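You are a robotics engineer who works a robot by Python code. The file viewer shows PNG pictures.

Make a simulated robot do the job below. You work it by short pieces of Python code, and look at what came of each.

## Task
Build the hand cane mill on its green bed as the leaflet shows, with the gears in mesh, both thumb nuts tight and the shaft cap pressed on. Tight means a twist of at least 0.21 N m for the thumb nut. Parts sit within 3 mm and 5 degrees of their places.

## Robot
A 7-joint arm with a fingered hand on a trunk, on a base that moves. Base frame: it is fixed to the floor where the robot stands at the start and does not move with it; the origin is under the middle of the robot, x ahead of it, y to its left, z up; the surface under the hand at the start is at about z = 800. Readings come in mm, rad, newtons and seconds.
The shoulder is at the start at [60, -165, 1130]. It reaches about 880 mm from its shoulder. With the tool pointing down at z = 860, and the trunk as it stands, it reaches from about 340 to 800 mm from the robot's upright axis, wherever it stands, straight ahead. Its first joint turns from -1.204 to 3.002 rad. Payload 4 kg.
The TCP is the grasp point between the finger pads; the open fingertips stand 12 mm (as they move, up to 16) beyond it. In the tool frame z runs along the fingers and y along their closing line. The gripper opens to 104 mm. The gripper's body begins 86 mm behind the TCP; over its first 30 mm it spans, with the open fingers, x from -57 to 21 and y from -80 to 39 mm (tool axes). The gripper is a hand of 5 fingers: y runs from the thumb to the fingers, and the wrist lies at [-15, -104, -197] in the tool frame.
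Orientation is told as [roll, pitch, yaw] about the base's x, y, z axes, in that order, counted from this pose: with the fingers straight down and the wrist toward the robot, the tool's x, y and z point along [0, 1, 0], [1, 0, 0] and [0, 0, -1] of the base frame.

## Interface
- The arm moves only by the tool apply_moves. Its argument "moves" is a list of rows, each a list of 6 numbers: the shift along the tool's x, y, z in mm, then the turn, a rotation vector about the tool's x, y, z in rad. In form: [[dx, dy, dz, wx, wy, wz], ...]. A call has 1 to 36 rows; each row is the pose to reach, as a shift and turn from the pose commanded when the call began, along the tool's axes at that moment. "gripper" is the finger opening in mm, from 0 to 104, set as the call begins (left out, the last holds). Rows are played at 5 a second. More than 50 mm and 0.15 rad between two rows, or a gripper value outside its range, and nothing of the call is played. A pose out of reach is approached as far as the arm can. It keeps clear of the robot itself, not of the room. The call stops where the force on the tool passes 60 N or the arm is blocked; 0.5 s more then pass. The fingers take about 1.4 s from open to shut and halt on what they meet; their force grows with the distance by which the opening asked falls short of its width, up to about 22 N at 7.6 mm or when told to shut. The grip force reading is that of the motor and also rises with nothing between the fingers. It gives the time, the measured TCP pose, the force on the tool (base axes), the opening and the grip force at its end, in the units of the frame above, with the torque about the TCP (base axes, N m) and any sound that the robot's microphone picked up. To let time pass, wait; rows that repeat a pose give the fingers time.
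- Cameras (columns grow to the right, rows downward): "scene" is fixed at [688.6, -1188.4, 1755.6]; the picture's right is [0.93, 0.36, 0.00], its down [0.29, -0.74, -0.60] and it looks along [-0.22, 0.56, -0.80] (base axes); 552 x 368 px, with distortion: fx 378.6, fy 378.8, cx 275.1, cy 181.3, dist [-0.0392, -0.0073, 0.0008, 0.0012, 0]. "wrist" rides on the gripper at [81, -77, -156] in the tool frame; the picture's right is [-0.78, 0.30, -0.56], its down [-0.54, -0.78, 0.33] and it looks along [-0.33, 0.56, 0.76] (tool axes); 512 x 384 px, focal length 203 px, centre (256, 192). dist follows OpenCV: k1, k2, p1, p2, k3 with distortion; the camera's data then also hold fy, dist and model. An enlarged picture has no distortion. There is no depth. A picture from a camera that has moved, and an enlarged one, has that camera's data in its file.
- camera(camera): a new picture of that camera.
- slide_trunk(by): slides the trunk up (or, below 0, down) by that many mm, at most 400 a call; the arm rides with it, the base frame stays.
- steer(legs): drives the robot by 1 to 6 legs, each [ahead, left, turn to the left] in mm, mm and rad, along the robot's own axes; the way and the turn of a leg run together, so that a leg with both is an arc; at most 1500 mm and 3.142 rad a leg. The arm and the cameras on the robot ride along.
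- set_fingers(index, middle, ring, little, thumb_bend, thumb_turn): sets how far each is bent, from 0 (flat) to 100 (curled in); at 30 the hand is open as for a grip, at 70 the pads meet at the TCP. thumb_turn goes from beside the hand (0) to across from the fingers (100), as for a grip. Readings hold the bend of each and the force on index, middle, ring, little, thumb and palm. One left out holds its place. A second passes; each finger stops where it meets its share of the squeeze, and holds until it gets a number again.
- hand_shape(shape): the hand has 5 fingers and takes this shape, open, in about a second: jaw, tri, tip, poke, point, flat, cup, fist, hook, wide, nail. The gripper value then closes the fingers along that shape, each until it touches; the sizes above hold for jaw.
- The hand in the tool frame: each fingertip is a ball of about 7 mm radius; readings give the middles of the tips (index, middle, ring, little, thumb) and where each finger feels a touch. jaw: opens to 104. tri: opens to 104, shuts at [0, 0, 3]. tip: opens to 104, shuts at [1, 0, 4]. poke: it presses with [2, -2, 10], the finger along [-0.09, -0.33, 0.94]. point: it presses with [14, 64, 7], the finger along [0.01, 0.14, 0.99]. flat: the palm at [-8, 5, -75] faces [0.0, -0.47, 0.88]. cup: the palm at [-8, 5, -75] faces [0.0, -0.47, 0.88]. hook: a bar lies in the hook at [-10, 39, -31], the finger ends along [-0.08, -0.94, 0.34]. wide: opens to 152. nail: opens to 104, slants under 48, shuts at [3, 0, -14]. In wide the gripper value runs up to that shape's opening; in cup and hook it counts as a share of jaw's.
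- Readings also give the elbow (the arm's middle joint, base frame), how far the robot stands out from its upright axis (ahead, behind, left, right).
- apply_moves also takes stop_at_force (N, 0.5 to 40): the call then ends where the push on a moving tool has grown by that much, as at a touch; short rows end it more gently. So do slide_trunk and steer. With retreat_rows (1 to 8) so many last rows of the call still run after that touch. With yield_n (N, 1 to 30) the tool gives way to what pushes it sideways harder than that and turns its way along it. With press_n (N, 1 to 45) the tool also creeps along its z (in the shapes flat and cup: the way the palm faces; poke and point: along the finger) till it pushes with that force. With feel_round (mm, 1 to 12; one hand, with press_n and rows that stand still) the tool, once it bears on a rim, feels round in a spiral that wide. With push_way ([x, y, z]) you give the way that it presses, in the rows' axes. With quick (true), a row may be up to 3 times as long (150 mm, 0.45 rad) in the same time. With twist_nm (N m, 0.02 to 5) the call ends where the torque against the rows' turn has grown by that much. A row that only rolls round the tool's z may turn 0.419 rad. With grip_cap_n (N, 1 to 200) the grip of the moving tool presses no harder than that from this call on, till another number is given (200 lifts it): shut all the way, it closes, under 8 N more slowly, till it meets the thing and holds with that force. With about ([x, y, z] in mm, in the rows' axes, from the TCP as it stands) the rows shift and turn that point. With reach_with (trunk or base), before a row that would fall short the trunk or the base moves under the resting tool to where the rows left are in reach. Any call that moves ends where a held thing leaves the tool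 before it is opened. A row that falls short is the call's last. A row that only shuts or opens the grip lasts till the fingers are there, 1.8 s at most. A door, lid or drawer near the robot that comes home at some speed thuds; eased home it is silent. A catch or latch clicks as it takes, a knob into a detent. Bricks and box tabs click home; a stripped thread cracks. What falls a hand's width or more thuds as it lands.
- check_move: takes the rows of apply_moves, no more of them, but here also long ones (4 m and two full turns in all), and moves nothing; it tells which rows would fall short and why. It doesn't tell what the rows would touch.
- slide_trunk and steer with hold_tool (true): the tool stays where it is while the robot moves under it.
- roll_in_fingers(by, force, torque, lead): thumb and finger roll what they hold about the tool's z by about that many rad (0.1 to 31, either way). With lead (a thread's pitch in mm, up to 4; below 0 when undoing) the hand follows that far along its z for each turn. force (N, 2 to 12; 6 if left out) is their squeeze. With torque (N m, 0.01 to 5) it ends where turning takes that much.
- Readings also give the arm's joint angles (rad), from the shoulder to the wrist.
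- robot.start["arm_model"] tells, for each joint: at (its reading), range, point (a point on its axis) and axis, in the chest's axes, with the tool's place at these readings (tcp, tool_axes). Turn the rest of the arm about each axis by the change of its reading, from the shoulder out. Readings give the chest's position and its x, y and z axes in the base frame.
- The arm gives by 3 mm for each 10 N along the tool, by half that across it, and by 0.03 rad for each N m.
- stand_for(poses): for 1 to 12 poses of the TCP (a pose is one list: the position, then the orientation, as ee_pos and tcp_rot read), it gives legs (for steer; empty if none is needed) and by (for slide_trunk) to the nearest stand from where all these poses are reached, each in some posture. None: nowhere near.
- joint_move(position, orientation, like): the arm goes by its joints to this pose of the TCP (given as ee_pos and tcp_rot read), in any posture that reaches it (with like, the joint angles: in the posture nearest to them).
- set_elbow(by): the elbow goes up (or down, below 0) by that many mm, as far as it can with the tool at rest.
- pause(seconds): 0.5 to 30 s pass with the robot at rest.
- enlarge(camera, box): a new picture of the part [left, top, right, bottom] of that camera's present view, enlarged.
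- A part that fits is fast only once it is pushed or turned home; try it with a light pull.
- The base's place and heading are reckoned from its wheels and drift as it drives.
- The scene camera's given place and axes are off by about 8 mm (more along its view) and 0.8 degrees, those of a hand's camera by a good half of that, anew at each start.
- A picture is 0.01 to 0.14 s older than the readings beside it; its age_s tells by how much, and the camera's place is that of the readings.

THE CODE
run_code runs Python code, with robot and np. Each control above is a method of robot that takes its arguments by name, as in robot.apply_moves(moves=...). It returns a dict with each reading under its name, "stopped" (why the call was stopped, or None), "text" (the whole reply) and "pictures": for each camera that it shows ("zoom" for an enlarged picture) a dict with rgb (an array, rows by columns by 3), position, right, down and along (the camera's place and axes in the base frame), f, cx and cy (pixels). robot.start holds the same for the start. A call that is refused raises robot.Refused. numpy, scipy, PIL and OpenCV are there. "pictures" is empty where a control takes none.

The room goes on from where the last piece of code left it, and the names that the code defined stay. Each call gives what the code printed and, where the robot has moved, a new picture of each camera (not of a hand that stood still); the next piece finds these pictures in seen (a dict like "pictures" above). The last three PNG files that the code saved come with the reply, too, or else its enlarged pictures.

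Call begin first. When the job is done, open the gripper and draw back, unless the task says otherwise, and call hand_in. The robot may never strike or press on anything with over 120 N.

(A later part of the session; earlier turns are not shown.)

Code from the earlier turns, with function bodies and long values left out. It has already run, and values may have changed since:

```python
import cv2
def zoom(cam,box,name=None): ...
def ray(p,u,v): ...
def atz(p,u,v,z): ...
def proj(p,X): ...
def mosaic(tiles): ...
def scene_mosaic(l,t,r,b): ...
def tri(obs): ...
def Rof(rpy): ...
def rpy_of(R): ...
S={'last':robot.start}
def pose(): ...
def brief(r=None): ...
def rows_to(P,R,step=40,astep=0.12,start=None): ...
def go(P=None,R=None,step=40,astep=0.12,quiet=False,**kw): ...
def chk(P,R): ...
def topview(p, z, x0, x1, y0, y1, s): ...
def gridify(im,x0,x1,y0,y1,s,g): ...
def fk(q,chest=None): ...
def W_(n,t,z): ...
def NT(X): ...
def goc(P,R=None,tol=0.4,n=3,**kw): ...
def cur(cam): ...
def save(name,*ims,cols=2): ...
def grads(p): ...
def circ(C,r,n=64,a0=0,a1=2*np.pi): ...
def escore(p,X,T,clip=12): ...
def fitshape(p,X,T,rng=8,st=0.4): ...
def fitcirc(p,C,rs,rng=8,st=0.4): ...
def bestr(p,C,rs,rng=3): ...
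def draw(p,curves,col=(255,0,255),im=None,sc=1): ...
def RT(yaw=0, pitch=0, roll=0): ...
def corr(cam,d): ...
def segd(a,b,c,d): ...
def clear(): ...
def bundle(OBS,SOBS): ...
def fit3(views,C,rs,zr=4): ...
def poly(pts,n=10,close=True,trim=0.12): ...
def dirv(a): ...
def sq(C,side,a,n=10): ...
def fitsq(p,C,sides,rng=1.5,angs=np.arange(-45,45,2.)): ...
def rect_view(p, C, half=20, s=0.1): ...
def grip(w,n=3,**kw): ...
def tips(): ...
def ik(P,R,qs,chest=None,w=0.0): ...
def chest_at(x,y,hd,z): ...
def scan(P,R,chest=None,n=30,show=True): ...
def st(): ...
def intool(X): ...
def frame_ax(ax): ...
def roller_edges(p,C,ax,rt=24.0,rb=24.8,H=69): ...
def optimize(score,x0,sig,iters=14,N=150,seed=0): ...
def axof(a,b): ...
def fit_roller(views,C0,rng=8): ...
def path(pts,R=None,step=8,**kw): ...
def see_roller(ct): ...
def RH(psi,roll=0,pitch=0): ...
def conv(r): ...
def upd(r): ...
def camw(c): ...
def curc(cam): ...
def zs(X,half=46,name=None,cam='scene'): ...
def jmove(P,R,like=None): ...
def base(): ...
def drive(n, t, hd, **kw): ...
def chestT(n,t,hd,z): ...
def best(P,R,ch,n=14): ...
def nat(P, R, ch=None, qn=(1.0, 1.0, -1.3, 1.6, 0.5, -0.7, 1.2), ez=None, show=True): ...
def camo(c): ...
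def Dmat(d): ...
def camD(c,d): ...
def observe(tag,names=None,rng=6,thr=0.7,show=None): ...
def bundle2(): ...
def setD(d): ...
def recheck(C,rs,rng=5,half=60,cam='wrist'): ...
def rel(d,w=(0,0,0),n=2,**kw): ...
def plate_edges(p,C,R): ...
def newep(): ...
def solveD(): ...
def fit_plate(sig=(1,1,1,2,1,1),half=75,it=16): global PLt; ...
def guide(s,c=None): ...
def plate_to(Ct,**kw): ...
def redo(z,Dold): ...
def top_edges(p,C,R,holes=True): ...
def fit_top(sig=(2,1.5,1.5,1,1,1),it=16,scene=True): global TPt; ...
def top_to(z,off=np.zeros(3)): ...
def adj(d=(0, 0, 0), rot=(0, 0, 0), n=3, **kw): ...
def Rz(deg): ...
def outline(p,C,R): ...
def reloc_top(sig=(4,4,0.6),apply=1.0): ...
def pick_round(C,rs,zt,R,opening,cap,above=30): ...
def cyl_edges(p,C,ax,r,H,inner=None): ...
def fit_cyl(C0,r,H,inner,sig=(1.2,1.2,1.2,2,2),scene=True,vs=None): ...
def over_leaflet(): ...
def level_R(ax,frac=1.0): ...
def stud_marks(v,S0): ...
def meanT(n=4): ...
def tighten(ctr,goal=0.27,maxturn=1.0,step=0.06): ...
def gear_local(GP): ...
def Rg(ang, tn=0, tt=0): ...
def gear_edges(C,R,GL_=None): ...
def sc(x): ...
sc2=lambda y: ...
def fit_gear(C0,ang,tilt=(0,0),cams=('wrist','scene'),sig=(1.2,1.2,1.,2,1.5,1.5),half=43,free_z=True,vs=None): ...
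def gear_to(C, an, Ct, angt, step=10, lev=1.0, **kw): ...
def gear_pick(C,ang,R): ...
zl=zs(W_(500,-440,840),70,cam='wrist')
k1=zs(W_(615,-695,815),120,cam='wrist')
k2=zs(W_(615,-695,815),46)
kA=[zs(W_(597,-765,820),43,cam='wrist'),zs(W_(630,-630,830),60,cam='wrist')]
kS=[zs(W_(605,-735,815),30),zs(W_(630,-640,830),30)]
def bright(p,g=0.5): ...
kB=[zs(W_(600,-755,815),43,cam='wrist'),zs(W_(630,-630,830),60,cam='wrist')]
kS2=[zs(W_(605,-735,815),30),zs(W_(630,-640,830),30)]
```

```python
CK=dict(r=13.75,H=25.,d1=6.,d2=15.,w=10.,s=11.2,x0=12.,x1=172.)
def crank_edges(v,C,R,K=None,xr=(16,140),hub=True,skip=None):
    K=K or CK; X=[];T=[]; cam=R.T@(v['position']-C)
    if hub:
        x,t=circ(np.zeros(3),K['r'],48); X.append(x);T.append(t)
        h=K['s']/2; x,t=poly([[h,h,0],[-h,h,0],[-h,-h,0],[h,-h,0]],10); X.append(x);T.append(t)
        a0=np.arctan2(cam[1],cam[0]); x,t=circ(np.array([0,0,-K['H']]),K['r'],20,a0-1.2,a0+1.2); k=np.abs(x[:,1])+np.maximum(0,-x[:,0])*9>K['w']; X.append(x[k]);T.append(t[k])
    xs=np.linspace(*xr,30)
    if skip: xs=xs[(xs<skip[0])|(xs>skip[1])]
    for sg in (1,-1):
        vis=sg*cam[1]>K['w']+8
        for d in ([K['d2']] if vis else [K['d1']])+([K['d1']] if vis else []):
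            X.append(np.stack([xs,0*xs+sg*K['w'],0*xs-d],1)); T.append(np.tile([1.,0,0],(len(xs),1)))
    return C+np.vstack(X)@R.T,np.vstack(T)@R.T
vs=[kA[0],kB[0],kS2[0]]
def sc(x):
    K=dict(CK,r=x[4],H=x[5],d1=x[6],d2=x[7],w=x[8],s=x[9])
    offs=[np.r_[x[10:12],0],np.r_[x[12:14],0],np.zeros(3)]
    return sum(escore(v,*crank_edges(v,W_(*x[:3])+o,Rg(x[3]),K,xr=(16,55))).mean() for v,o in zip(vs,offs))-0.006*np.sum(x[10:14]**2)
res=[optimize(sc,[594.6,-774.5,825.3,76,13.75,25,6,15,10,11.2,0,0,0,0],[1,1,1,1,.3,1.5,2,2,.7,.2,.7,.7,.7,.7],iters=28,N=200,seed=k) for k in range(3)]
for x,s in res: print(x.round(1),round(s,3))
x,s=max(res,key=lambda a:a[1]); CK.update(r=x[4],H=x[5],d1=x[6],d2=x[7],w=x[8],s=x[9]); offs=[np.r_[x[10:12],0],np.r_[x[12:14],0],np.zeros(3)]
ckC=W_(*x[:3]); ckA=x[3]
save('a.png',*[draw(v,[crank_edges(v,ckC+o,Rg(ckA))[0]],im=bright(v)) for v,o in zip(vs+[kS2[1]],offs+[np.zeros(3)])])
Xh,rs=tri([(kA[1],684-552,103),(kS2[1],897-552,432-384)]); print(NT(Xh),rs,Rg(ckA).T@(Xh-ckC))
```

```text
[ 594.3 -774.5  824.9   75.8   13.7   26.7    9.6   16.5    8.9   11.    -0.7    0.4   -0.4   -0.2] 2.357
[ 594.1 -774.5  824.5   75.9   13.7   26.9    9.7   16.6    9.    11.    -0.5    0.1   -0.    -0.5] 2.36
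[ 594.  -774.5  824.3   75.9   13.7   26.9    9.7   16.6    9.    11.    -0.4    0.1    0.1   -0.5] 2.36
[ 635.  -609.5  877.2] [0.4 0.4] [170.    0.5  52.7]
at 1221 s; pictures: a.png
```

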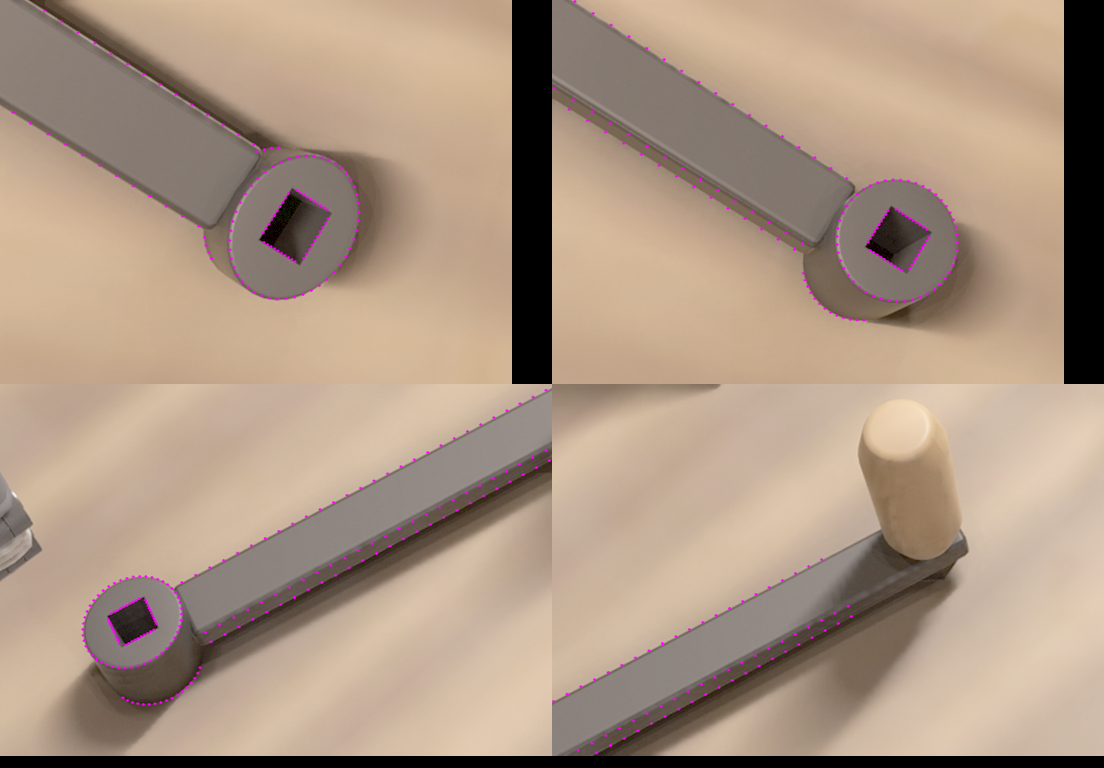

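```python
CK.update(H=26.3,d1=9.3,d2=17.0,w=9.0,s=11.1); ckC=W_(594.2,-774.5,825.2); ckA=75.9
GX=72.
Gp=ckC+dirv(ckA)*GX; print(NT(Gp))
for ch,nm in ((None,'now'),(chestT(71,-427,15,1330),'low'),(chestT(71,-427,15,1290),'lower'),(chestT(75,-530,15,1330),'s4'),(chestT(75,-530,25,1330),'s5')):
    print(nm)
    for psi,z in ((166,815),(166,900),(120,900),(60,900),(30,900)):
        print(psi,z,end=''); nat(np.r_[Gp[:2],z],RH(psi),ch,qn=(1.0,1.0,-1.6,1.0,-0.8,np.radians(psi)*0.55,0.8))
for ch in (chestT(75,-530,15,1390),chestT(75,-530,25,1390)):
    for z in (958,1030): nat(W_(617,-382,z),RH(0.75),ch)
```

```text
[ 611.7 -704.7  825.2]
now
166 815   err 3.0 m 0.09 clr 141 [ 0.92  0.49 -1.64  0.13 -1.21  1.54  0.05] [ 444. -645. 1198.]
166 900   err 0.0 m 0.41 clr 230 [ 1.12  0.78 -1.79  0.68 -1.12  1.6   0.31] [ 447. -730. 1271.]
120 900   err 0.0 m 0.64 clr 246 [ 0.97  0.97 -1.54  0.8  -0.9   1.36  0.88] [ 406. -786. 1268.]
60 900   err 0.0 m 1.11 clr 250 [ 0.76  1.27 -1.45  1.31 -0.75  0.55  1.7 ] [ 332. -858. 1302.]
30 900   err 0.0 m 0.98 clr 211 [ 0.68  1.34 -1.43  1.54  1.37 -0.2  -0.01] [ 314. -870. 1313.]
low
166 815   err 0.0 m 0.45 clr 159 [ 1.09  0.68 -1.94  0.49 -0.97  1.56  0.19] [ 455. -696. 1197.]
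166 900   err 0.0 m 0.38 clr 224 [ 1.25  0.9  -1.85  0.89 -1.1   1.63  0.4 ] [ 442. -758. 1256.]
120 900   err 0.0 m 0.62 clr 241 [ 1.07  1.09 -1.56  0.99 -0.91  1.39  0.98] [ 394. -809. 1247.]
60 900   err 0.0 m 1.07 clr 249 [ 0.85  1.38 -1.45  1.44 -0.85  0.6   1.85] [ 317. -869. 1279.]
30 900   err 0.0 m 0.30 clr 170 [-0.17  0.75  0.26  1.66 -2.1   1.05  2.7 ] [ 210. -801. 1087.]
lower
166 815   err 0.0 m 0.45 clr 163 [ 1.2   0.8  -1.96  0.72 -1.    1.56  0.3 ] [ 452. -730. 1193.]
166 900   err 0.0 m 0.34 clr 210 [ 1.36  0.96 -1.9   1.   -1.08  1.67  0.45] [ 436. -773. 1242.]
120 900   err 0.0 m 0.58 clr 226 [ 1.15  1.15 -1.58  1.08 -0.92  1.42  1.05] [ 386. -822. 1228.]
60 900   err 0.0 m 0.99 clr 247 [ 0.91  1.45 -1.43  1.52 -0.93  0.65  1.96] [ 305. -877. 1257.]
30 900   err 0.0 m 0.27 clr 167 [-0.15  0.74  0.34  1.74 -2.12  1.18  2.73] [ 214. -799. 1045.]
s4
166 815   err 0.0 m 0.48 clr 211 [ 1.07  0.64 -1.74  0.73 -1.14  1.52  0.48] [ 462. -788. 1193.]
166 900   err 0.0 m 0.44 clr 264 [ 1.26  0.81 -1.81  1.04 -1.09  1.57  0.64] [ 462. -833. 1252.]
120 900   err 0.0 m 0.75 clr 286 [ 1.05  1.02 -1.5   1.2  -1.01  1.26  1.24] [ 410. -897. 1237.]
60 900   err 0.0 m 0.66 clr 265 [ 1.05  1.29 -1.66  1.64 -1.24  0.44  2.35] [ 352. -954. 1274.]
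30 900   err 0.0 m 0.69 clr 213 [ 0.82  1.32 -1.44  1.82  0.78 -0.47  0.66] [ 333. -963. 1263.]
s5
166 815   err 0.0 m 0.55 clr 221 [ 0.99  0.9  -1.67  0.89 -1.11  1.46  0.51] [ 476. -800. 1206.]
166 900   err 0.0 m 0.48 clr 263 [ 1.19  1.06 -1.74  1.16 -1.1   1.53  0.65] [ 470. -840. 1260.]
120 900   err 0.0 m 0.82 clr 283 [ 0.91  1.25 -1.42  1.29 -0.93  1.19  1.2 ] [ 421. -896. 1258.]
60 900   err 0.0 m 0.81 clr 266 [ 0.81  1.5  -1.51  1.69 -1.04  0.35  2.19] [ 369. -942. 1302.]
30 900   err 0.0 m 0.64 clr 213 [ 0.66  1.52 -1.41  1.87  0.56 -0.34  0.97] [ 362. -947. 1306.]
   err 0.0 m 0.64 clr 153 [ 1.02  0.4  -1.54  1.58  0.4  -1.36  1.6 ] [ 468. -708. 1223.]
   err 0.0 m 0.58 clr 201 [ 1.24  0.43 -1.65  1.71  0.59 -1.43  1.67] [ 496. -713. 1288.]
   err 0.0 m 0.61 clr 153 [ 0.97  0.61 -1.49  1.69  0.39 -1.39  1.67] [ 490. -710. 1229.]
   err 0.0 m 0.55 clr 201 [ 1.23  0.65 -1.64  1.82  0.59 -1.45  1.74] [ 518. -711. 1296.]
at 1221 s; pictures: none, as the robot has not moved
```

```python
path([W_(610,-760,1000),W_(625,-730,1020)],RH(0),step=30); st()
r=upd(robot.slide_trunk(by=-75)); brief(r); st()
Ph=W_(620,-725,945)
for psi in (40,80):
    print(chk(Ph,RH(psi))); go(Ph,RH(psi),step=20,astep=0.09); st()
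```

```text
t 1222.7 pos [312.7, -908.1, 1020.2] rot [-0.003, 0.003, -0.3772] F [0.3, -0.4, -1.0] T [0.02, -0.02, 0.02] w 36.2 gf 0.0 ff [0.0, 0.1, 0.0, 0.1, 0.1, 0.0] stop None
q [1.042, 1.545, -1.553, 1.876, 0.75, -0.649, 1.065] {'fore': 238, 'upper': 363, 'cam': 197, 'elbow': array([ 279., -892., 1371.]), 'chest': 1386.7} []
t 1224.2 pos [311.1, -907.2, 946.1] rot [-0.002, 0.002, -0.3812] F [-0.1, 1.3, -0.1] T [0.0, -0.01, 0.0] w 36.2 gf 0.1 ff [0.1, 0.0, 0.0, 0.0, 0.0, 0.0] stop None
q [1.045, 1.539, -1.567, 1.869, 0.738, -0.642, 1.077] {'fore': 199, 'upper': 305, 'cam': 168, 'elbow': array([ 278., -892., 1300.]), 'chest': 1316.3} []
every row is in reach
fingertips at the last pose, as now bent (base frame): [[332.0, -888.0, 940.0], [337.0, -905.0, 940.0], [312.0, -931.0, 1000.0], [314.0, -941.0, 1007.0], [286.0, -913.0, 941.0]]
t 1226.3 pos [309.7, -904.4, 944.9] rot [-0.004, 0.0, 0.3268] F [-0.2, 1.1, -0.1] T [0.01, -0.01, -0.02] w 36.2 gf 0.0 ff [0.0, 0.0, 0.1, 0.0, 0.0, 0.0] stop None
q [1.026, 1.536, -1.532, 1.656, 1.892, -0.476, -0.602] {'fore': 256, 'upper': 304, 'cam': 162, 'elbow': array([ 280., -892., 1299.]), 'chest': 1316.3} []
every row is in reach
fingertips at the last pose, as now bent (base frame): [[316.0, -877.0, 941.0], [330.0, -886.0, 941.0], [327.0, -922.0, 1000.0], [336.0, -929.0, 1007.0], [296.0, -925.0, 942.0]]
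t 1228.2 pos [308.0, -903.4, 944.9] rot [0.002, -0.002, 1.0178] F [-0.3, 1.0, 0.3] T [-0.01, -0.01, -0.03] w 36.2 gf 0.1 ff [0.1, 0.0, 0.0, 0.0, 0.0, 0.1] stop None
q [1.185, 1.393, -1.618, 1.354, 2.32, -0.995, -1.539] {'fore': 286, 'upper': 280, 'cam': 226, 'elbow': array([ 325., -870., 1278.]), 'chest': 1307.9} []
at 1228 s; pictures: scene, wrist
```

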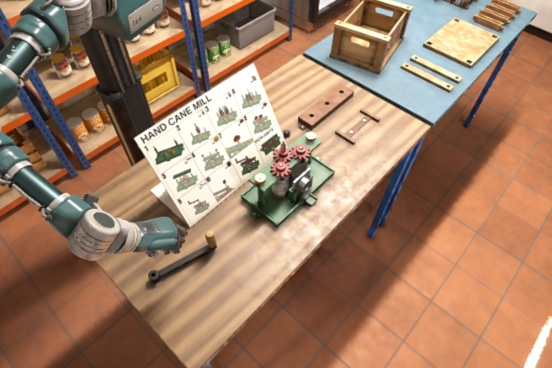

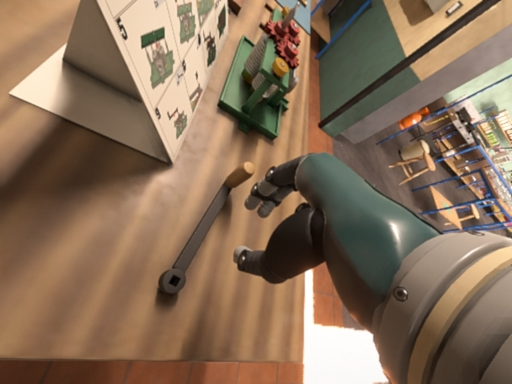

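```python
q=S['last']['joint angles']
for z in (945,860,815): q=nat(np.r_[Gp[:2],z],RH(165.9),qn=q)
print(chk(np.r_[Gp[:2],815],RH(165.9)))
go(W_(615,-715,935),RH(125),step=20,astep=0.09); st()
go(W_(612,-705,925),RH(160),step=20,astep=0.09); st()
print(chk(np.r_[Gp[:2],815],RH(165.9)))
```

```text
   err 0.0 m 0.28 clr 234 [ 1.38  1.01 -1.81  1.07  2.01 -1.73 -2.62] [ 430. -788. 1265.]
   err 0.0 m 0.27 clr 189 [ 1.14  0.89 -1.66  0.85  1.92 -1.66 -2.73] [ 437. -758. 1209.]
   err 0.0 m 0.16 clr 160 [ 1.09  0.78 -1.75  0.67  1.99 -1.6  -2.84] [ 447. -728. 1186.]
every row is in reach
fingertips at the last pose, as now bent (base frame): [[285.0, -873.0, 811.0], [295.0, -859.0, 811.0], [331.0, -864.0, 870.0], [338.0, -856.0, 877.0], [331.0, -896.0, 812.0]]
t 1230.5 pos [308.6, -889.1, 934.8] rot [-0.001, 0.002, 1.8008] F [-0.1, 0.5, 0.0] T [-0.02, 0.02, 0.01] w 36.2 gf 0.0 ff [0.0, 0.0, 0.0, 0.1, 0.0, 0.0] stop None
q [1.194, 1.152, -1.567, 1.091, 2.173, -1.501, -2.119] {'fore': 261, 'upper': 243, 'cam': 293, 'elbow': array([ 387., -824., 1251.]), 'chest': 1308.6} []
t 1232.2 pos [309.3, -882.5, 923.9] rot [-0.002, -0.006, 2.4148] F [-0.6, -0.6, -0.8] T [0.02, 0.05, -0.01] w 36.2 gf 0.1 ff [0.0, 0.0, 0.0, 0.0, 0.1, 0.0] stop None
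q [1.216, 0.993, -1.606, 1.005, 1.946, -1.728, -2.562] {'fore': 235, 'upper': 222, 'cam': 336, 'elbow': array([ 420., -786., 1242.]), 'chest': 1315.1} []
every row is in reach
fingertips at the last pose, as now bent (base frame): [[283.0, -874.0, 812.0], [293.0, -861.0, 812.0], [329.0, -866.0, 871.0], [336.0, -857.0, 878.0], [330.0, -897.0, 813.0]]
at 1232 s; pictures: scene, wrist
```

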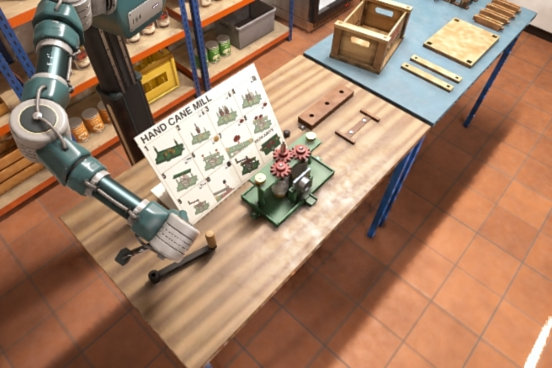

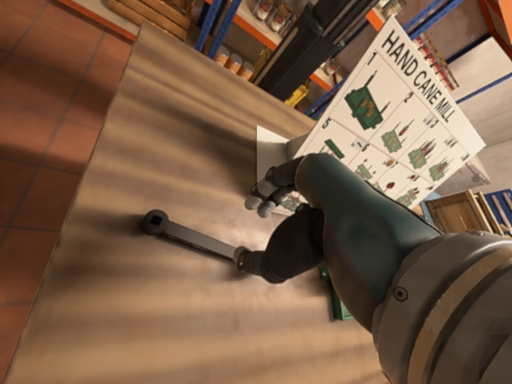

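```python
def fit_crank(C0,ang,tilt=(0,0),cams=('wrist','scene'),sig=(1.2,1.2,1.,1.5,1.2,1.2),half=60,xr=(16,58),xs=(16,140),skip=None):
    vs=[zs(C0+dirv(ang)*(22 if c=='wrist' else 55)-[0,0,8],half if c=='wrist' else 46,cam=c) for c in cams]
    E=lambda v,i,x: crank_edges(v,x[:3]+(x[6:9] if i else 0),Rg(*x[3:6]),xr=xr if cams[i]=='wrist' else xs,skip=skip)
    def sc(x): return sum(escore(v,*E(v,i,x),clip=6).mean() for i,v in enumerate(vs))-0.006*np.sum(x[6:9]**2)
    x,s=max((optimize(sc,np.r_[C0,ang,tilt,0,0,0],list(sig)+[0.7]*3,iters=18,N=140,seed=k) for k in range(2)),key=lambda a:a[1])
    print('hub',NT(x[:3]),'ang %.1f tilt n,t'%x[3],x[4:6],'scene off',NT(x[6:9]),'score %.2f'%s,'in tool',intool(x[:3]))
    return x[:3],x[3:6],[draw(v,[E(v,i,x)[0]],im=bright(v,0.6)) for i,v in enumerate(vs)]
R=RH(165.9)
goc(np.r_[Gp[:2],850],R,tol=0.9,step=15,gripper=34); st(); upd(robot.pause(seconds=0.5))
C,an,ims=fit_crank(ckC,ckA,xs=(16,40)); save('a.png',*ims)
```

```text
t 1235.3 pos [308.2, -881.1, 849.6] rot [0.003, -0.002, 2.5158] F [0.2, -0.1, 1.3] T [0.01, -0.03, -0.01] w 35.4 gf 0.1 ff [0.0, 0.0, 0.1, 0.1, 0.0, 0.1] stop None
q [1.117, 0.855, -1.658, 0.812, 1.916, -1.648, -2.745] {'fore': 191, 'upper': 182, 'cam': 342, 'elbow': array([ 435., -748., 1205.]), 'chest': 1311.6} []
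hub [ 593.3 -773.7  823.1] ang 76.8 tilt n,t [0.5 1.1] scene off [ 0.2 -0.7 -0.3] score 1.52 in tool [70.7  0.9 26.7]
at 1236 s; pictures: scene, wrist, a.png
```

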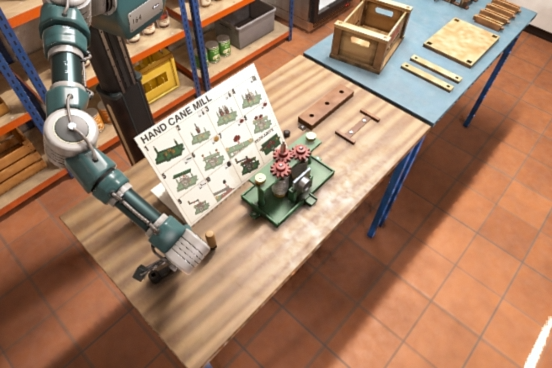

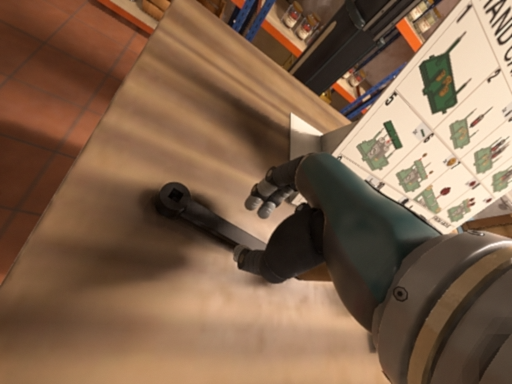

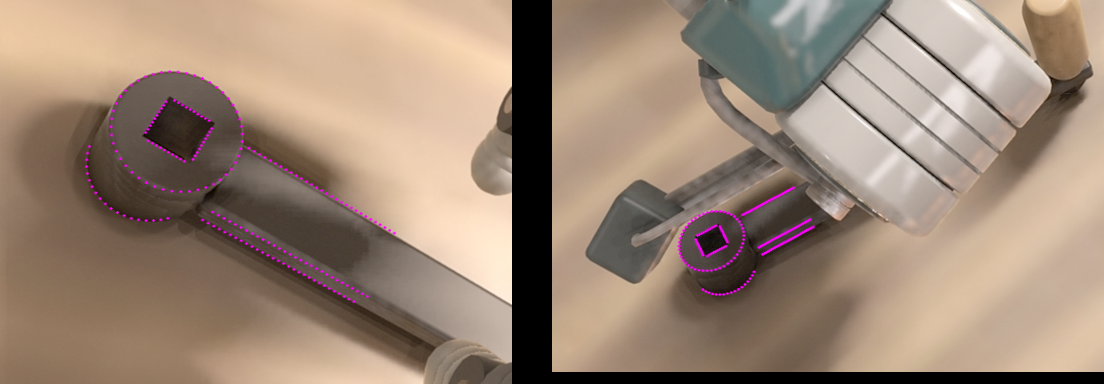

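```python
goc(np.r_[Gp[:2],815.5],R,tol=0.9,stop_at_force=3); st(); upd(robot.pause(seconds=0.5))
C,an,ims=fit_crank(ckC,ckA,xs=(16,40),xr=(16,55)); 
zf=zs(np.r_[Gp[:2],812],43,cam='wrist')
save('a.png',*ims,draw(zf,[crank_edges(zf,C,Rg(*an))[0]],im=bright(zf,0.6)))
print('bar centre in tool',intool(C+Rg(*an)@[GX,0,-13.15]))
```

```text
t 1240.2 pos [309.8, -880.7, 815.8] rot [-0.002, -0.003, 2.5148] F [-0.2, 0.1, -0.1] T [-0.03, 0.02, -0.04] w 35.4 gf 0.1 ff [0.2, 0.0, 0.1, 0.0, 0.0, 0.0] stop None
q [1.049, 0.773, -1.635, 0.661, 1.911, -1.623, -2.827] {'fore': 164, 'upper': 156, 'cam': 349, 'elbow': array([ 440., -724., 1182.]), 'chest': 1311.6} []
hub [ 592.9 -774.4  824.2] ang 76.3 tilt n,t [-0.4  0.1] scene off [ 1.  -0.  -0.6] score 1.32 in tool [73.2  2.5 -8.5]
bar centre in tool [1.3 2.8 4.8]
at 1241 s; pictures: scene, wrist, a.png
```

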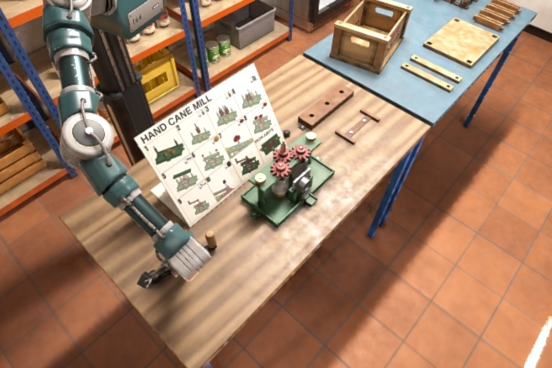

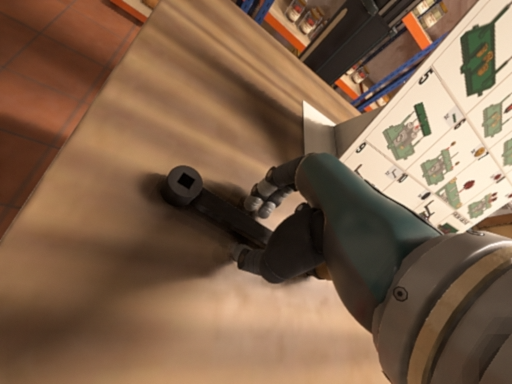

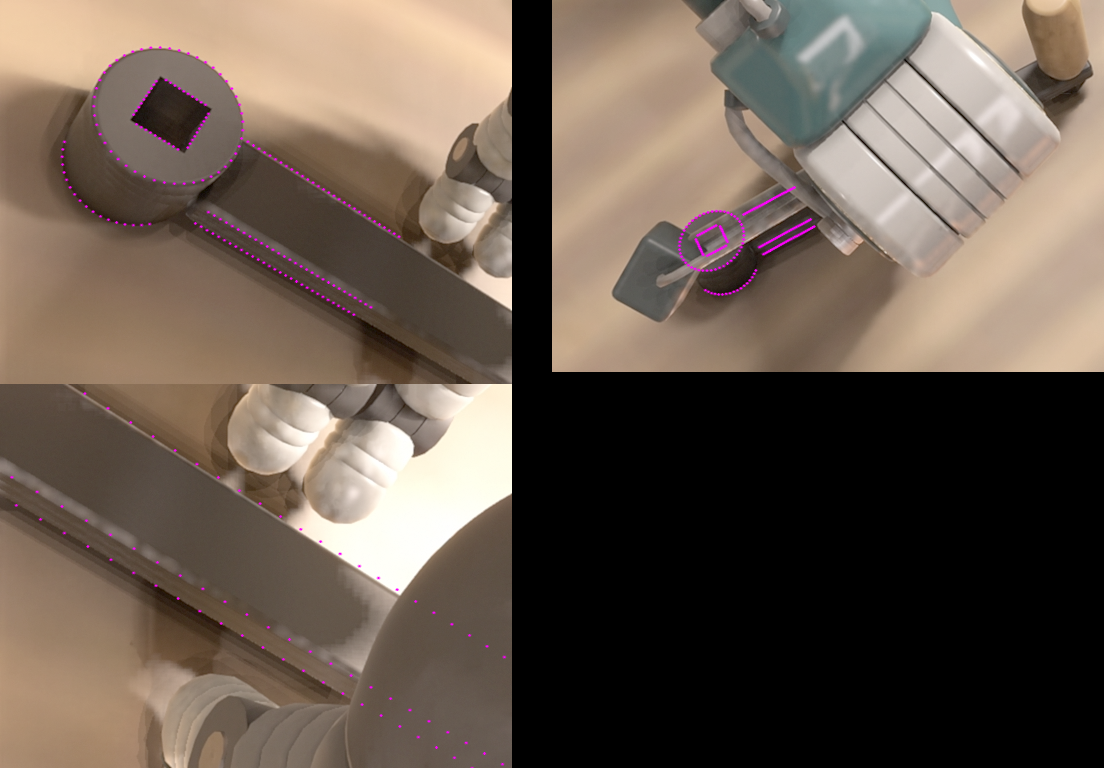

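```python
rel([0.5,2.6,1.6])
r0=upd(robot.pause(seconds=1)); print(r0['mean force'],r0['ft_torque'])
r=grip(0,6,grip_cap_n=200); print(r['fingertips'],r['touch'])
go(pose()[0]+[0,0,10],step=3); r=upd(robot.pause(seconds=1.5)); brief(r); print(r['mean force'],r['fingertips'],r['touch'])
p,Rc=pose(); C,an,ims=fit_crank(p+Rc@[72,0,-10],ckA,xs=(16,40),xr=(16,55),sig=(1.5,1.5,2,2,2,2),cams=('wrist',)); save('a.png',*ims,zs(ckC+dirv(ckA)*90,46))
```

```text
t 1241.6 pos [305.6, -876.8, 814.2] rot [-0.003, -0.003, 2.5168] F [-0.3, -0.4, -0.1] T [0.01, -0.02, -0.02] w 35.4 gf 0.1 ff [0.1, 0.1, 0.0, 0.0, 0.0, 0.1] stop None
[-0.08, 0.27, 0.14] [0.0, 0.02, -0.01]
t 1245.2 pos [305.7, -876.9, 814.0] rot [-0.003, -0.005, 2.5168] F [-0.6, 0.6, 0.1] T [-0.04, 0.04, -0.01] w 12.1 gf 22.1 ff [10.0, 9.3, 0.0, 0.0, 19.5, 0.0] stop None
[[8.6, 10.6, 3.2], [-8.8, 11.5, 2.6], [-25.6, -4.5, -65.0], [-36.4, -7.1, -69.8], [-0.3, -17.1, 2.8]] [[8.6, 6.0, 2.8], [-8.5, 5.5, 3.2], None, None, [-0.3, -11.9, 2.8]]
t 1246.5 pos [305.4, -879.6, 822.8] rot [-0.002, -0.003, 2.5148] F [1.3, -0.5, -3.6] T [-0.03, 0.03, 0.04] w 11.7 gf 21.7 ff [10.4, 8.9, 0.0, 0.1, 19.3, 0.1] stop None
t 1248.0 pos [305.1, -879.7, 824.7] rot [-0.003, -0.005, 2.5158] F [-0.6, -0.4, -2.5] T [-0.05, 0.06, 0.0] w 11.7 gf 22.1 ff [10.5, 8.8, 0.0, 0.1, 19.2, 0.1] stop None
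[-0.03, -0.16, -2.7] [[8.6, 10.6, 3.2], [-9.2, 10.6, 4.2], [-26.1, -5.0, -64.5], [-36.2, -6.0, -70.2], [0.5, -16.3, 2.5]] [[9.4, 6.2, 3.1], [-9.1, 6.1, 4.2], None, None, [0.2, -12.5, 2.5]]
hub [ 591.7 -772.4  835.3] ang 74.8 tilt n,t [0.1 3.1] scene off [-0.   0.1  0.1] score 0.74 in tool [ 69.4  -0.4 -10.9]
at 1248 s; pictures: scene, wrist, a.png
```

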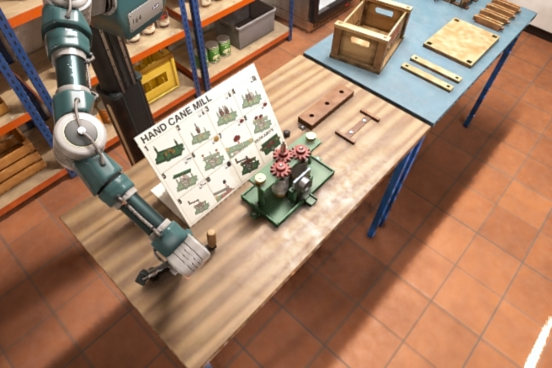

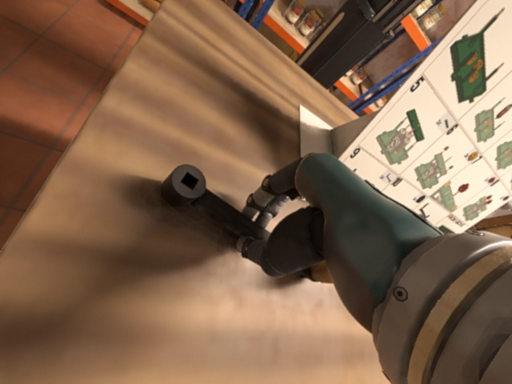

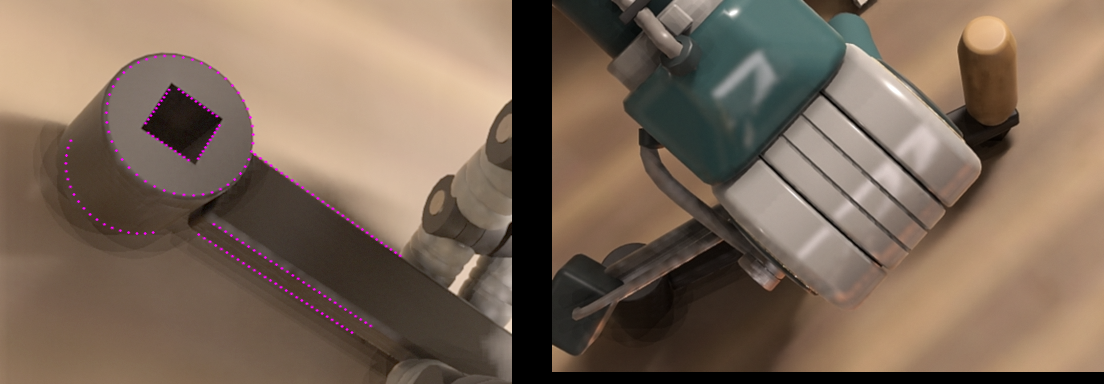

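```python
go(pose()[0]+[0,0,6],step=3)
def meanFT(n=12):
    T=[];F=[]
    for i in range(n):
        r=upd(robot.pause(seconds=0.5)); T.append(r['ft_torque']); F.append(r['mean force'])
    return np.mean(T,0),np.mean(F,0)
T,F=meanFT(14); rc=np.array([T[1],-T[0],0])/(-F[2])*1000; print(T,F,'com along arm',rc@dirv(ckA),'across',rc@dirv(ckA+90))
p,Rc=pose(); C,an,ims=fit_crank(p+Rc@[70,0,-11],ckA,tilt=(0,3),xs=(16,40),xr=(16,55),sig=(1.5,1.5,2,2,2,2),cams=('wrist',)); save('a.png',*ims,zs(ckC+dirv(ckA)*90,46))
```

```text
t 1248.6 pos [306.0, -879.4, 829.2] rot [-0.003, -0.003, 2.5158] F [1.1, 0.0, -1.5] T [-0.07, 0.03, 0.03] w 12.0 gf 21.7 ff [10.6, 8.6, 0.0, 0.0, 19.0, 0.1] stop None
[-0.1  0.   0. ] [-0.2  0.  -2.8] com along arm 30.495075091060265 across 1.3183857424585543
hub [ 591.4 -771.1  844. ] ang 75.2 tilt n,t [0.9 6. ] scene off [-0.  0.  0.] score 0.76 in tool [ 69.1   0.8 -15.1]
at 1256 s; pictures: scene, wrist, a.png
```

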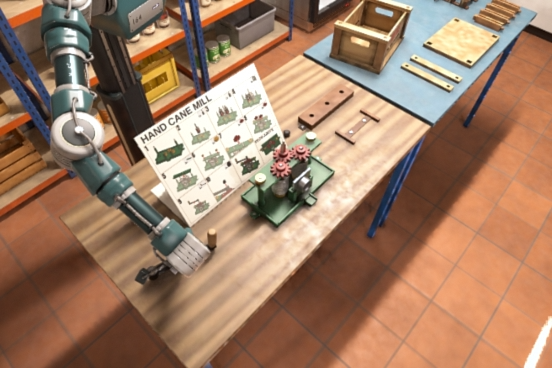

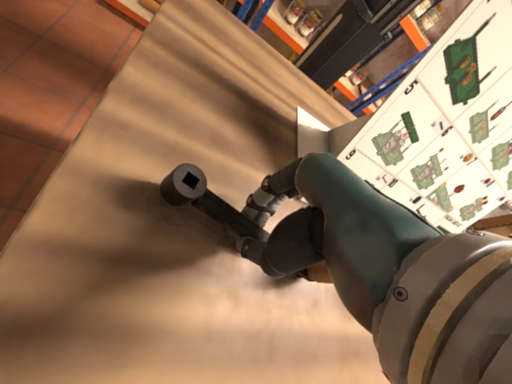

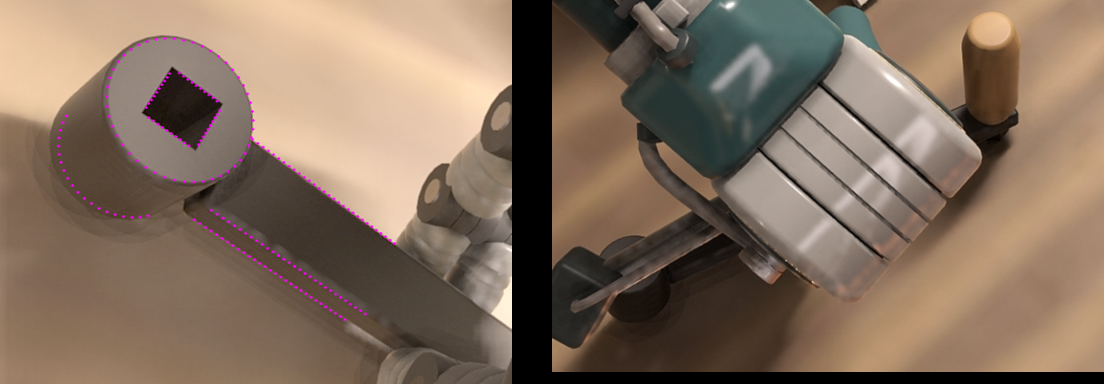

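```python
r=go(np.r_[pose()[0][:2],814.0],step=2.5,stop_at_force=6); r=grip(32,5); upd(robot.pause(seconds=0.5))
p,Rc=pose(); C,an,ims=fit_crank(p+Rc@[70,0,-10],ckA,xs=(16,40),xr=(16,55),sig=(1.5,1.5,1.5,1.5,1,1))
e=intool(C+Rg(an[0])@[100,0,-13.15]); print(e)
zh=zs(C+Rg(an[0])@[150,0,20],46); save('a.png',*ims,zh)
```

```text
t 1257.5 pos [308.5, -878.0, 815.4] rot [-0.005, -0.006, 2.5148] F [0.4, -0.5, -1.8] T [0.03, 0.02, 0.01] w 11.2 gf 22.2 ff [8.9, 12.4, 0.0, 0.0, 21.1, 0.0] stop None
t 1259.5 pos [308.2, -878.5, 814.9] rot [-0.003, -0.004, 2.5148] F [-0.1, -0.2, 0.5] T [-0.01, -0.02, 0.01] w 33.0 gf 0.0 ff [0.0, 0.0, 0.0, 0.1, 0.0, 0.1] stop None
hub [ 595.1 -774.6  821.1] ang 77.7 tilt n,t [-0.3  2.2] scene off [ 0.4 -0.2 -0.2] score 1.35 in tool [73.6 -2.5 -6.5]
[-26.3   0.9   7. ]
at 1260 s; pictures: scene, wrist, a.png
```

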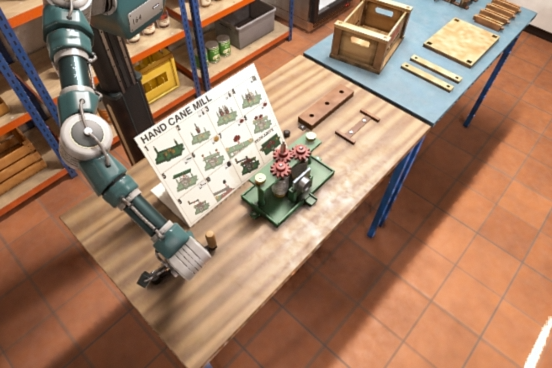

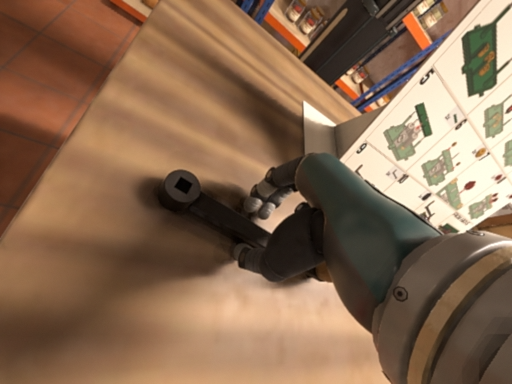

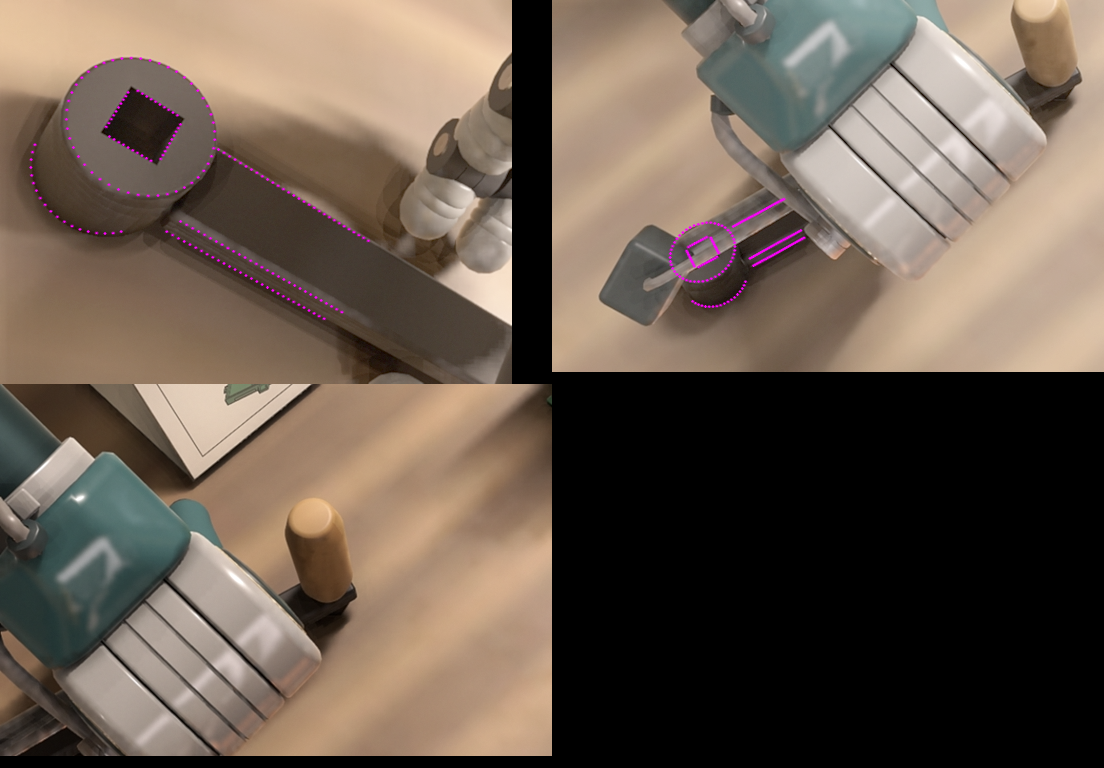

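```python
def crank_flat(C0,ang,z=824.6,xr=(16,58),half=70):
    v=zs(C0+dirv(ang)*30-[0,0,8],half,cam='wrist')
    E=lambda y: crank_edges(v,np.r_[y[:2],z],Rg(y[2]),xr=xr)
    y,s=max((optimize(lambda y: escore(v,*E(y),clip=6).mean(),[*C0[:2],ang],[1.5,1.5,1.5],seed=k) for k in range(2)),key=lambda a:a[1])
    C=np.r_[y[:2],z]; print('flat',NT(C),round(y[2],1),round(s,2)); return C,y[2],draw(v,[E(y)[0]],im=bright(v,0.6))
C,a,im=crank_flat(C,77)
GX=101.
R=RH(a+90); P=np.r_[(C+dirv(a)*GX)[:2],814.6]
r=goc(P,R,tol=0.9,step=4,stop_at_force=2); st(); upd(robot.pause(seconds=0.5))
C,a,im2=crank_flat(C,a,xr=(16,85),half=80); print(intool(C+Rg(a)@[GX,0,-13.15]))
save('a.png',im,im2,zs(C+Rg(a)@[150,0,20],46))
```

```text
flat [ 596.8 -775.3  824.6] 77.2 0.8
t 1262.4 pos [325.7, -857.4, 814.8] rot [0.001, -0.002, 2.5428] F [0.2, 0.4, -0.1] T [0.02, 0.0, 0.02] w 33.0 gf 0.0 ff [0.0, 0.0, 0.0, 0.1, 0.0, 0.0] stop None
q [1.066, 0.717, -1.667, 0.646, 1.922, -1.616, -2.81] {'fore': 157, 'upper': 150, 'cam': 345, 'elbow': array([ 448., -708., 1183.]), 'chest': 1313.6} []
flat [ 596.5 -774.   824.6] 77.1 0.84
[-1.1  0.1  3.3]
at 1263 s; pictures: scene, wrist, a.png
```

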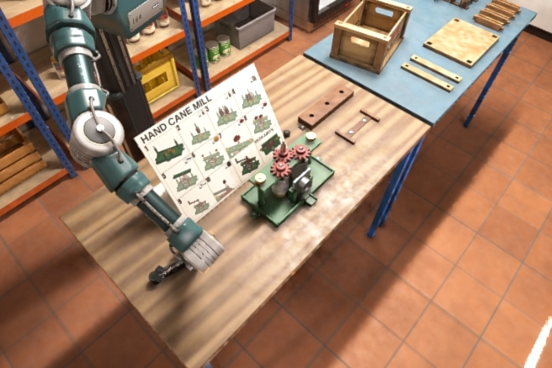

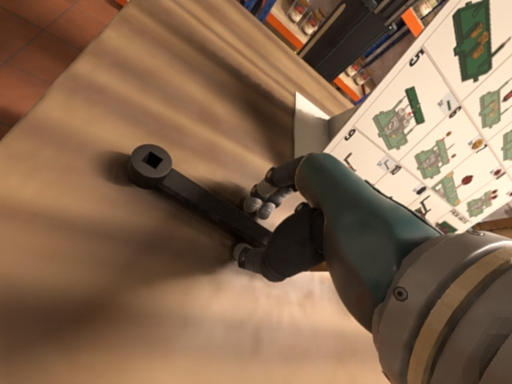

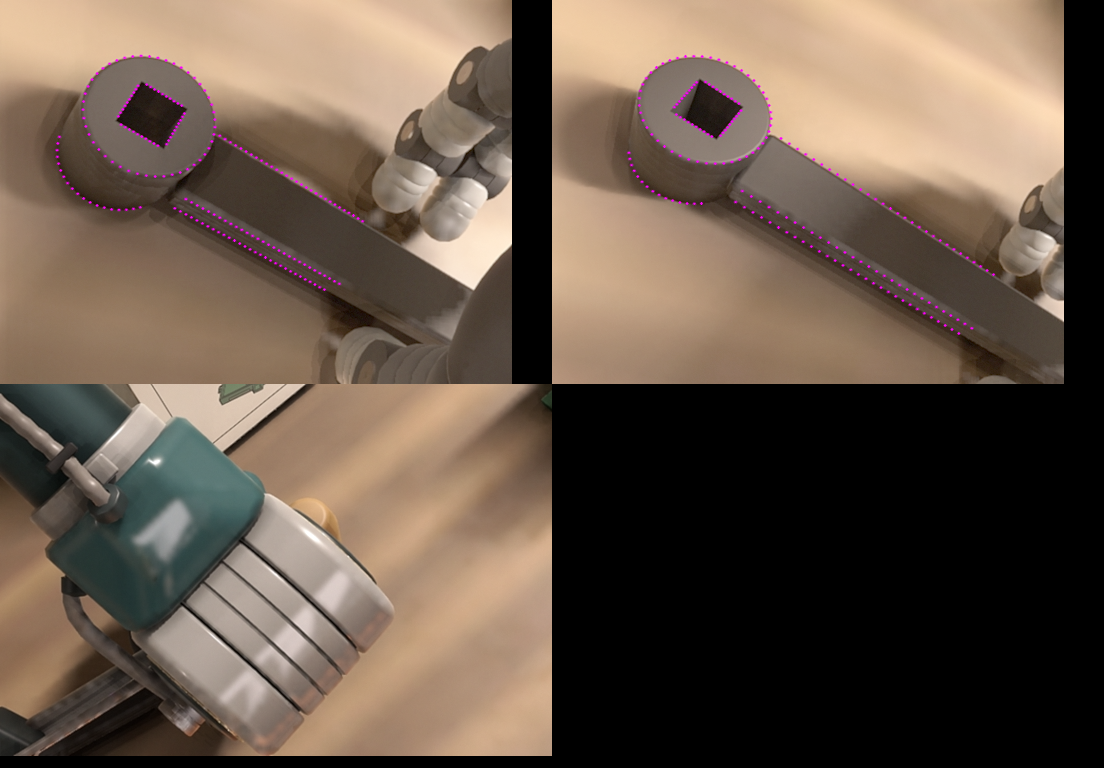

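```python
rel([-1.0,0,0.6])
r=grip(0,6,grip_cap_n=200); print(r['fingertips'],r['touch'])
go(pose()[0]+[0,0,14],step=3); 
T,F=meanFT(12); rc=np.array([T[1],-T[0],0])/(-F[2])*1000; print(T.round(3).tolist(),F,'com along arm',rc@dirv(ckA),'across',rc@dirv(ckA+90)); r=S['last']; brief(r); print(r['fingertips'],r['touch'])
p,Rc=pose(); C,an,ims=fit_crank(p+Rc@[101,0,-10],77,xs=(16,50),xr=(16,80),half=75,sig=(1.5,1.5,2,2,2,2)); save('a.png',*ims)
```

```text
t 1263.5 pos [326.8, -856.5, 813.6] rot [0.001, -0.002, 2.5428] F [0.6, -0.1, -0.5] T [-0.04, 0.0, -0.02] w 33.0 gf 0.1 ff [0.0, 0.1, 0.1, 0.0, 0.0, 0.0] stop None
t 1265.9 pos [326.8, -856.6, 813.3] rot [0.001, -0.002, 2.5428] F [0.4, -0.6, -0.7] T [0.01, 0.03, -0.04] w 13.7 gf 21.8 ff [10.0, 9.1, 0.0, 0.1, 19.7, 0.0] stop None
[[9.0, 12.4, 3.1], [-9.2, 12.9, 3.4], [-25.0, -4.8, -64.8], [-37.1, -5.6, -69.4], [-0.5, -14.2, 3.4]] [[9.5, 9.0, 3.7], [-9.0, 8.1, 2.7], None, None, [-0.1, -9.4, 3.0]]
t 1267.5 pos [326.6, -857.9, 827.5] rot [0.003, -0.002, 2.5428] F [-0.5, -0.4, -3.6] T [-0.01, 0.01, 0.01] w 13.6 gf 22.2 ff [10.0, 9.2, 0.0, 0.1, 19.1, 0.0] stop None
[-0.023, 0.023, 0.019] [ 0.1 -0.  -3.4] com along arm 9.51192741301739 across -1.5468936080845914
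t 1273.6 pos [326.6, -857.9, 827.5] rot [0.003, -0.002, 2.5428] F [-0.3, 0.5, -3.9] T [-0.06, 0.02, 0.02] w 13.6 gf 22.3 ff [9.7, 9.9, 0.0, 0.0, 19.4, 0.1] stop None
[[9.0, 12.4, 3.1], [-9.2, 12.9, 3.4], [-26.0, -4.8, -66.6], [-36.9, -5.8, -70.5], [-0.6, -13.9, 2.6]] [[9.3, 8.5, 2.9], [-9.0, 8.8, 2.9], None, None, [-1.2, -8.6, 3.5]]
hub [ 599.6 -774.5  840.2] ang 79.0 tilt n,t [-0.9  2.5] scene off [-0.1  0.   0.2] score 1.27 in tool [100.   -1.2 -12.5]
at 1274 s; pictures: scene, wrist, a.png
```

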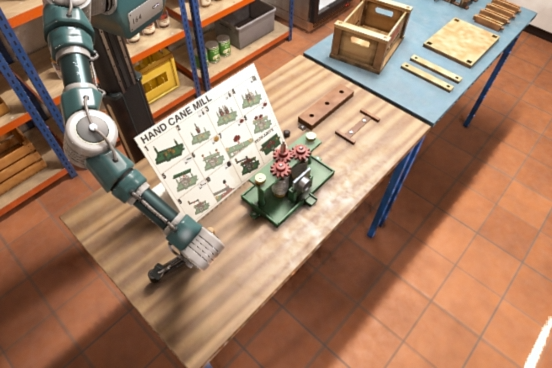

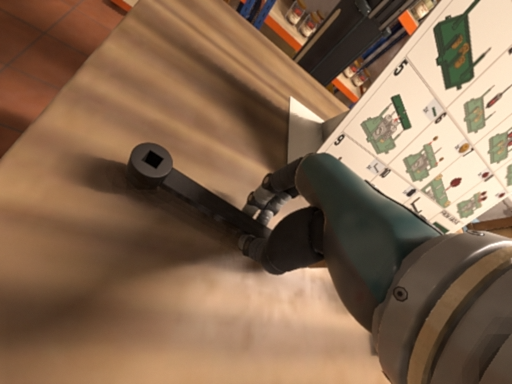

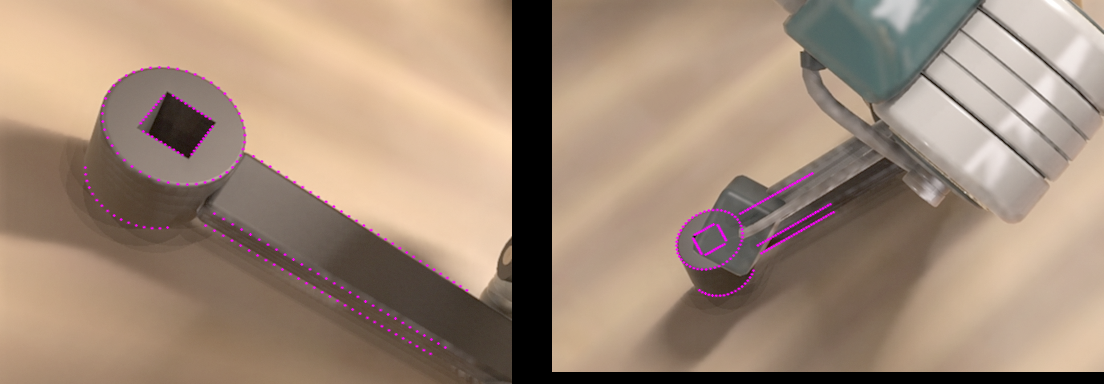

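```python
a0=bright(zoom('wrist',[110,120,210,195]),0.6)
upd(robot.pause(seconds=10))
a1=bright(zoom('wrist',[110,120,210,195]),0.6)
g0=cv2.cvtColor(a0,cv2.COLOR_RGB2GRAY).astype(np.float32); g1=cv2.cvtColor(a1,cv2.COLOR_RGB2GRAY).astype(np.float32)
print(cv2.phaseCorrelate(g0,g1,cv2.createHanningWindow(g0.shape[::-1],cv2.CV_32F)))
p,Rc=pose(); C,an,ims=fit_crank(C,79,an[1:],xs=(16,50),xr=(16,80),half=75,sig=(1.5,1.5,2,2,2,2)); save('a.png',a0,a1,*ims); print(S['last']['fingertips'],S['last']['touch'])
```

```text
((7.467450790250979, -4.346079078681726), 0.7772021784136692)
hub [ 598.8 -773.8  840.9] ang 78.3 tilt n,t [-0.  3.] scene off [-0.1 -0.3  0. ] score 1.28 in tool [ 99.4  -0.3 -13.1]
[[8.8, 13.1, 2.5], [-10.2, 12.8, 3.2], [-26.0, -4.8, -66.6], [-36.9, -5.8, -70.5], [-0.6, -13.9, 2.6]] [[8.2, 7.4, 3.2], [-10.2, 7.5, 3.3], None, None, [-0.7, -10.2, 2.1]]
at 1284 s; pictures: scene, wrist, a.png
```

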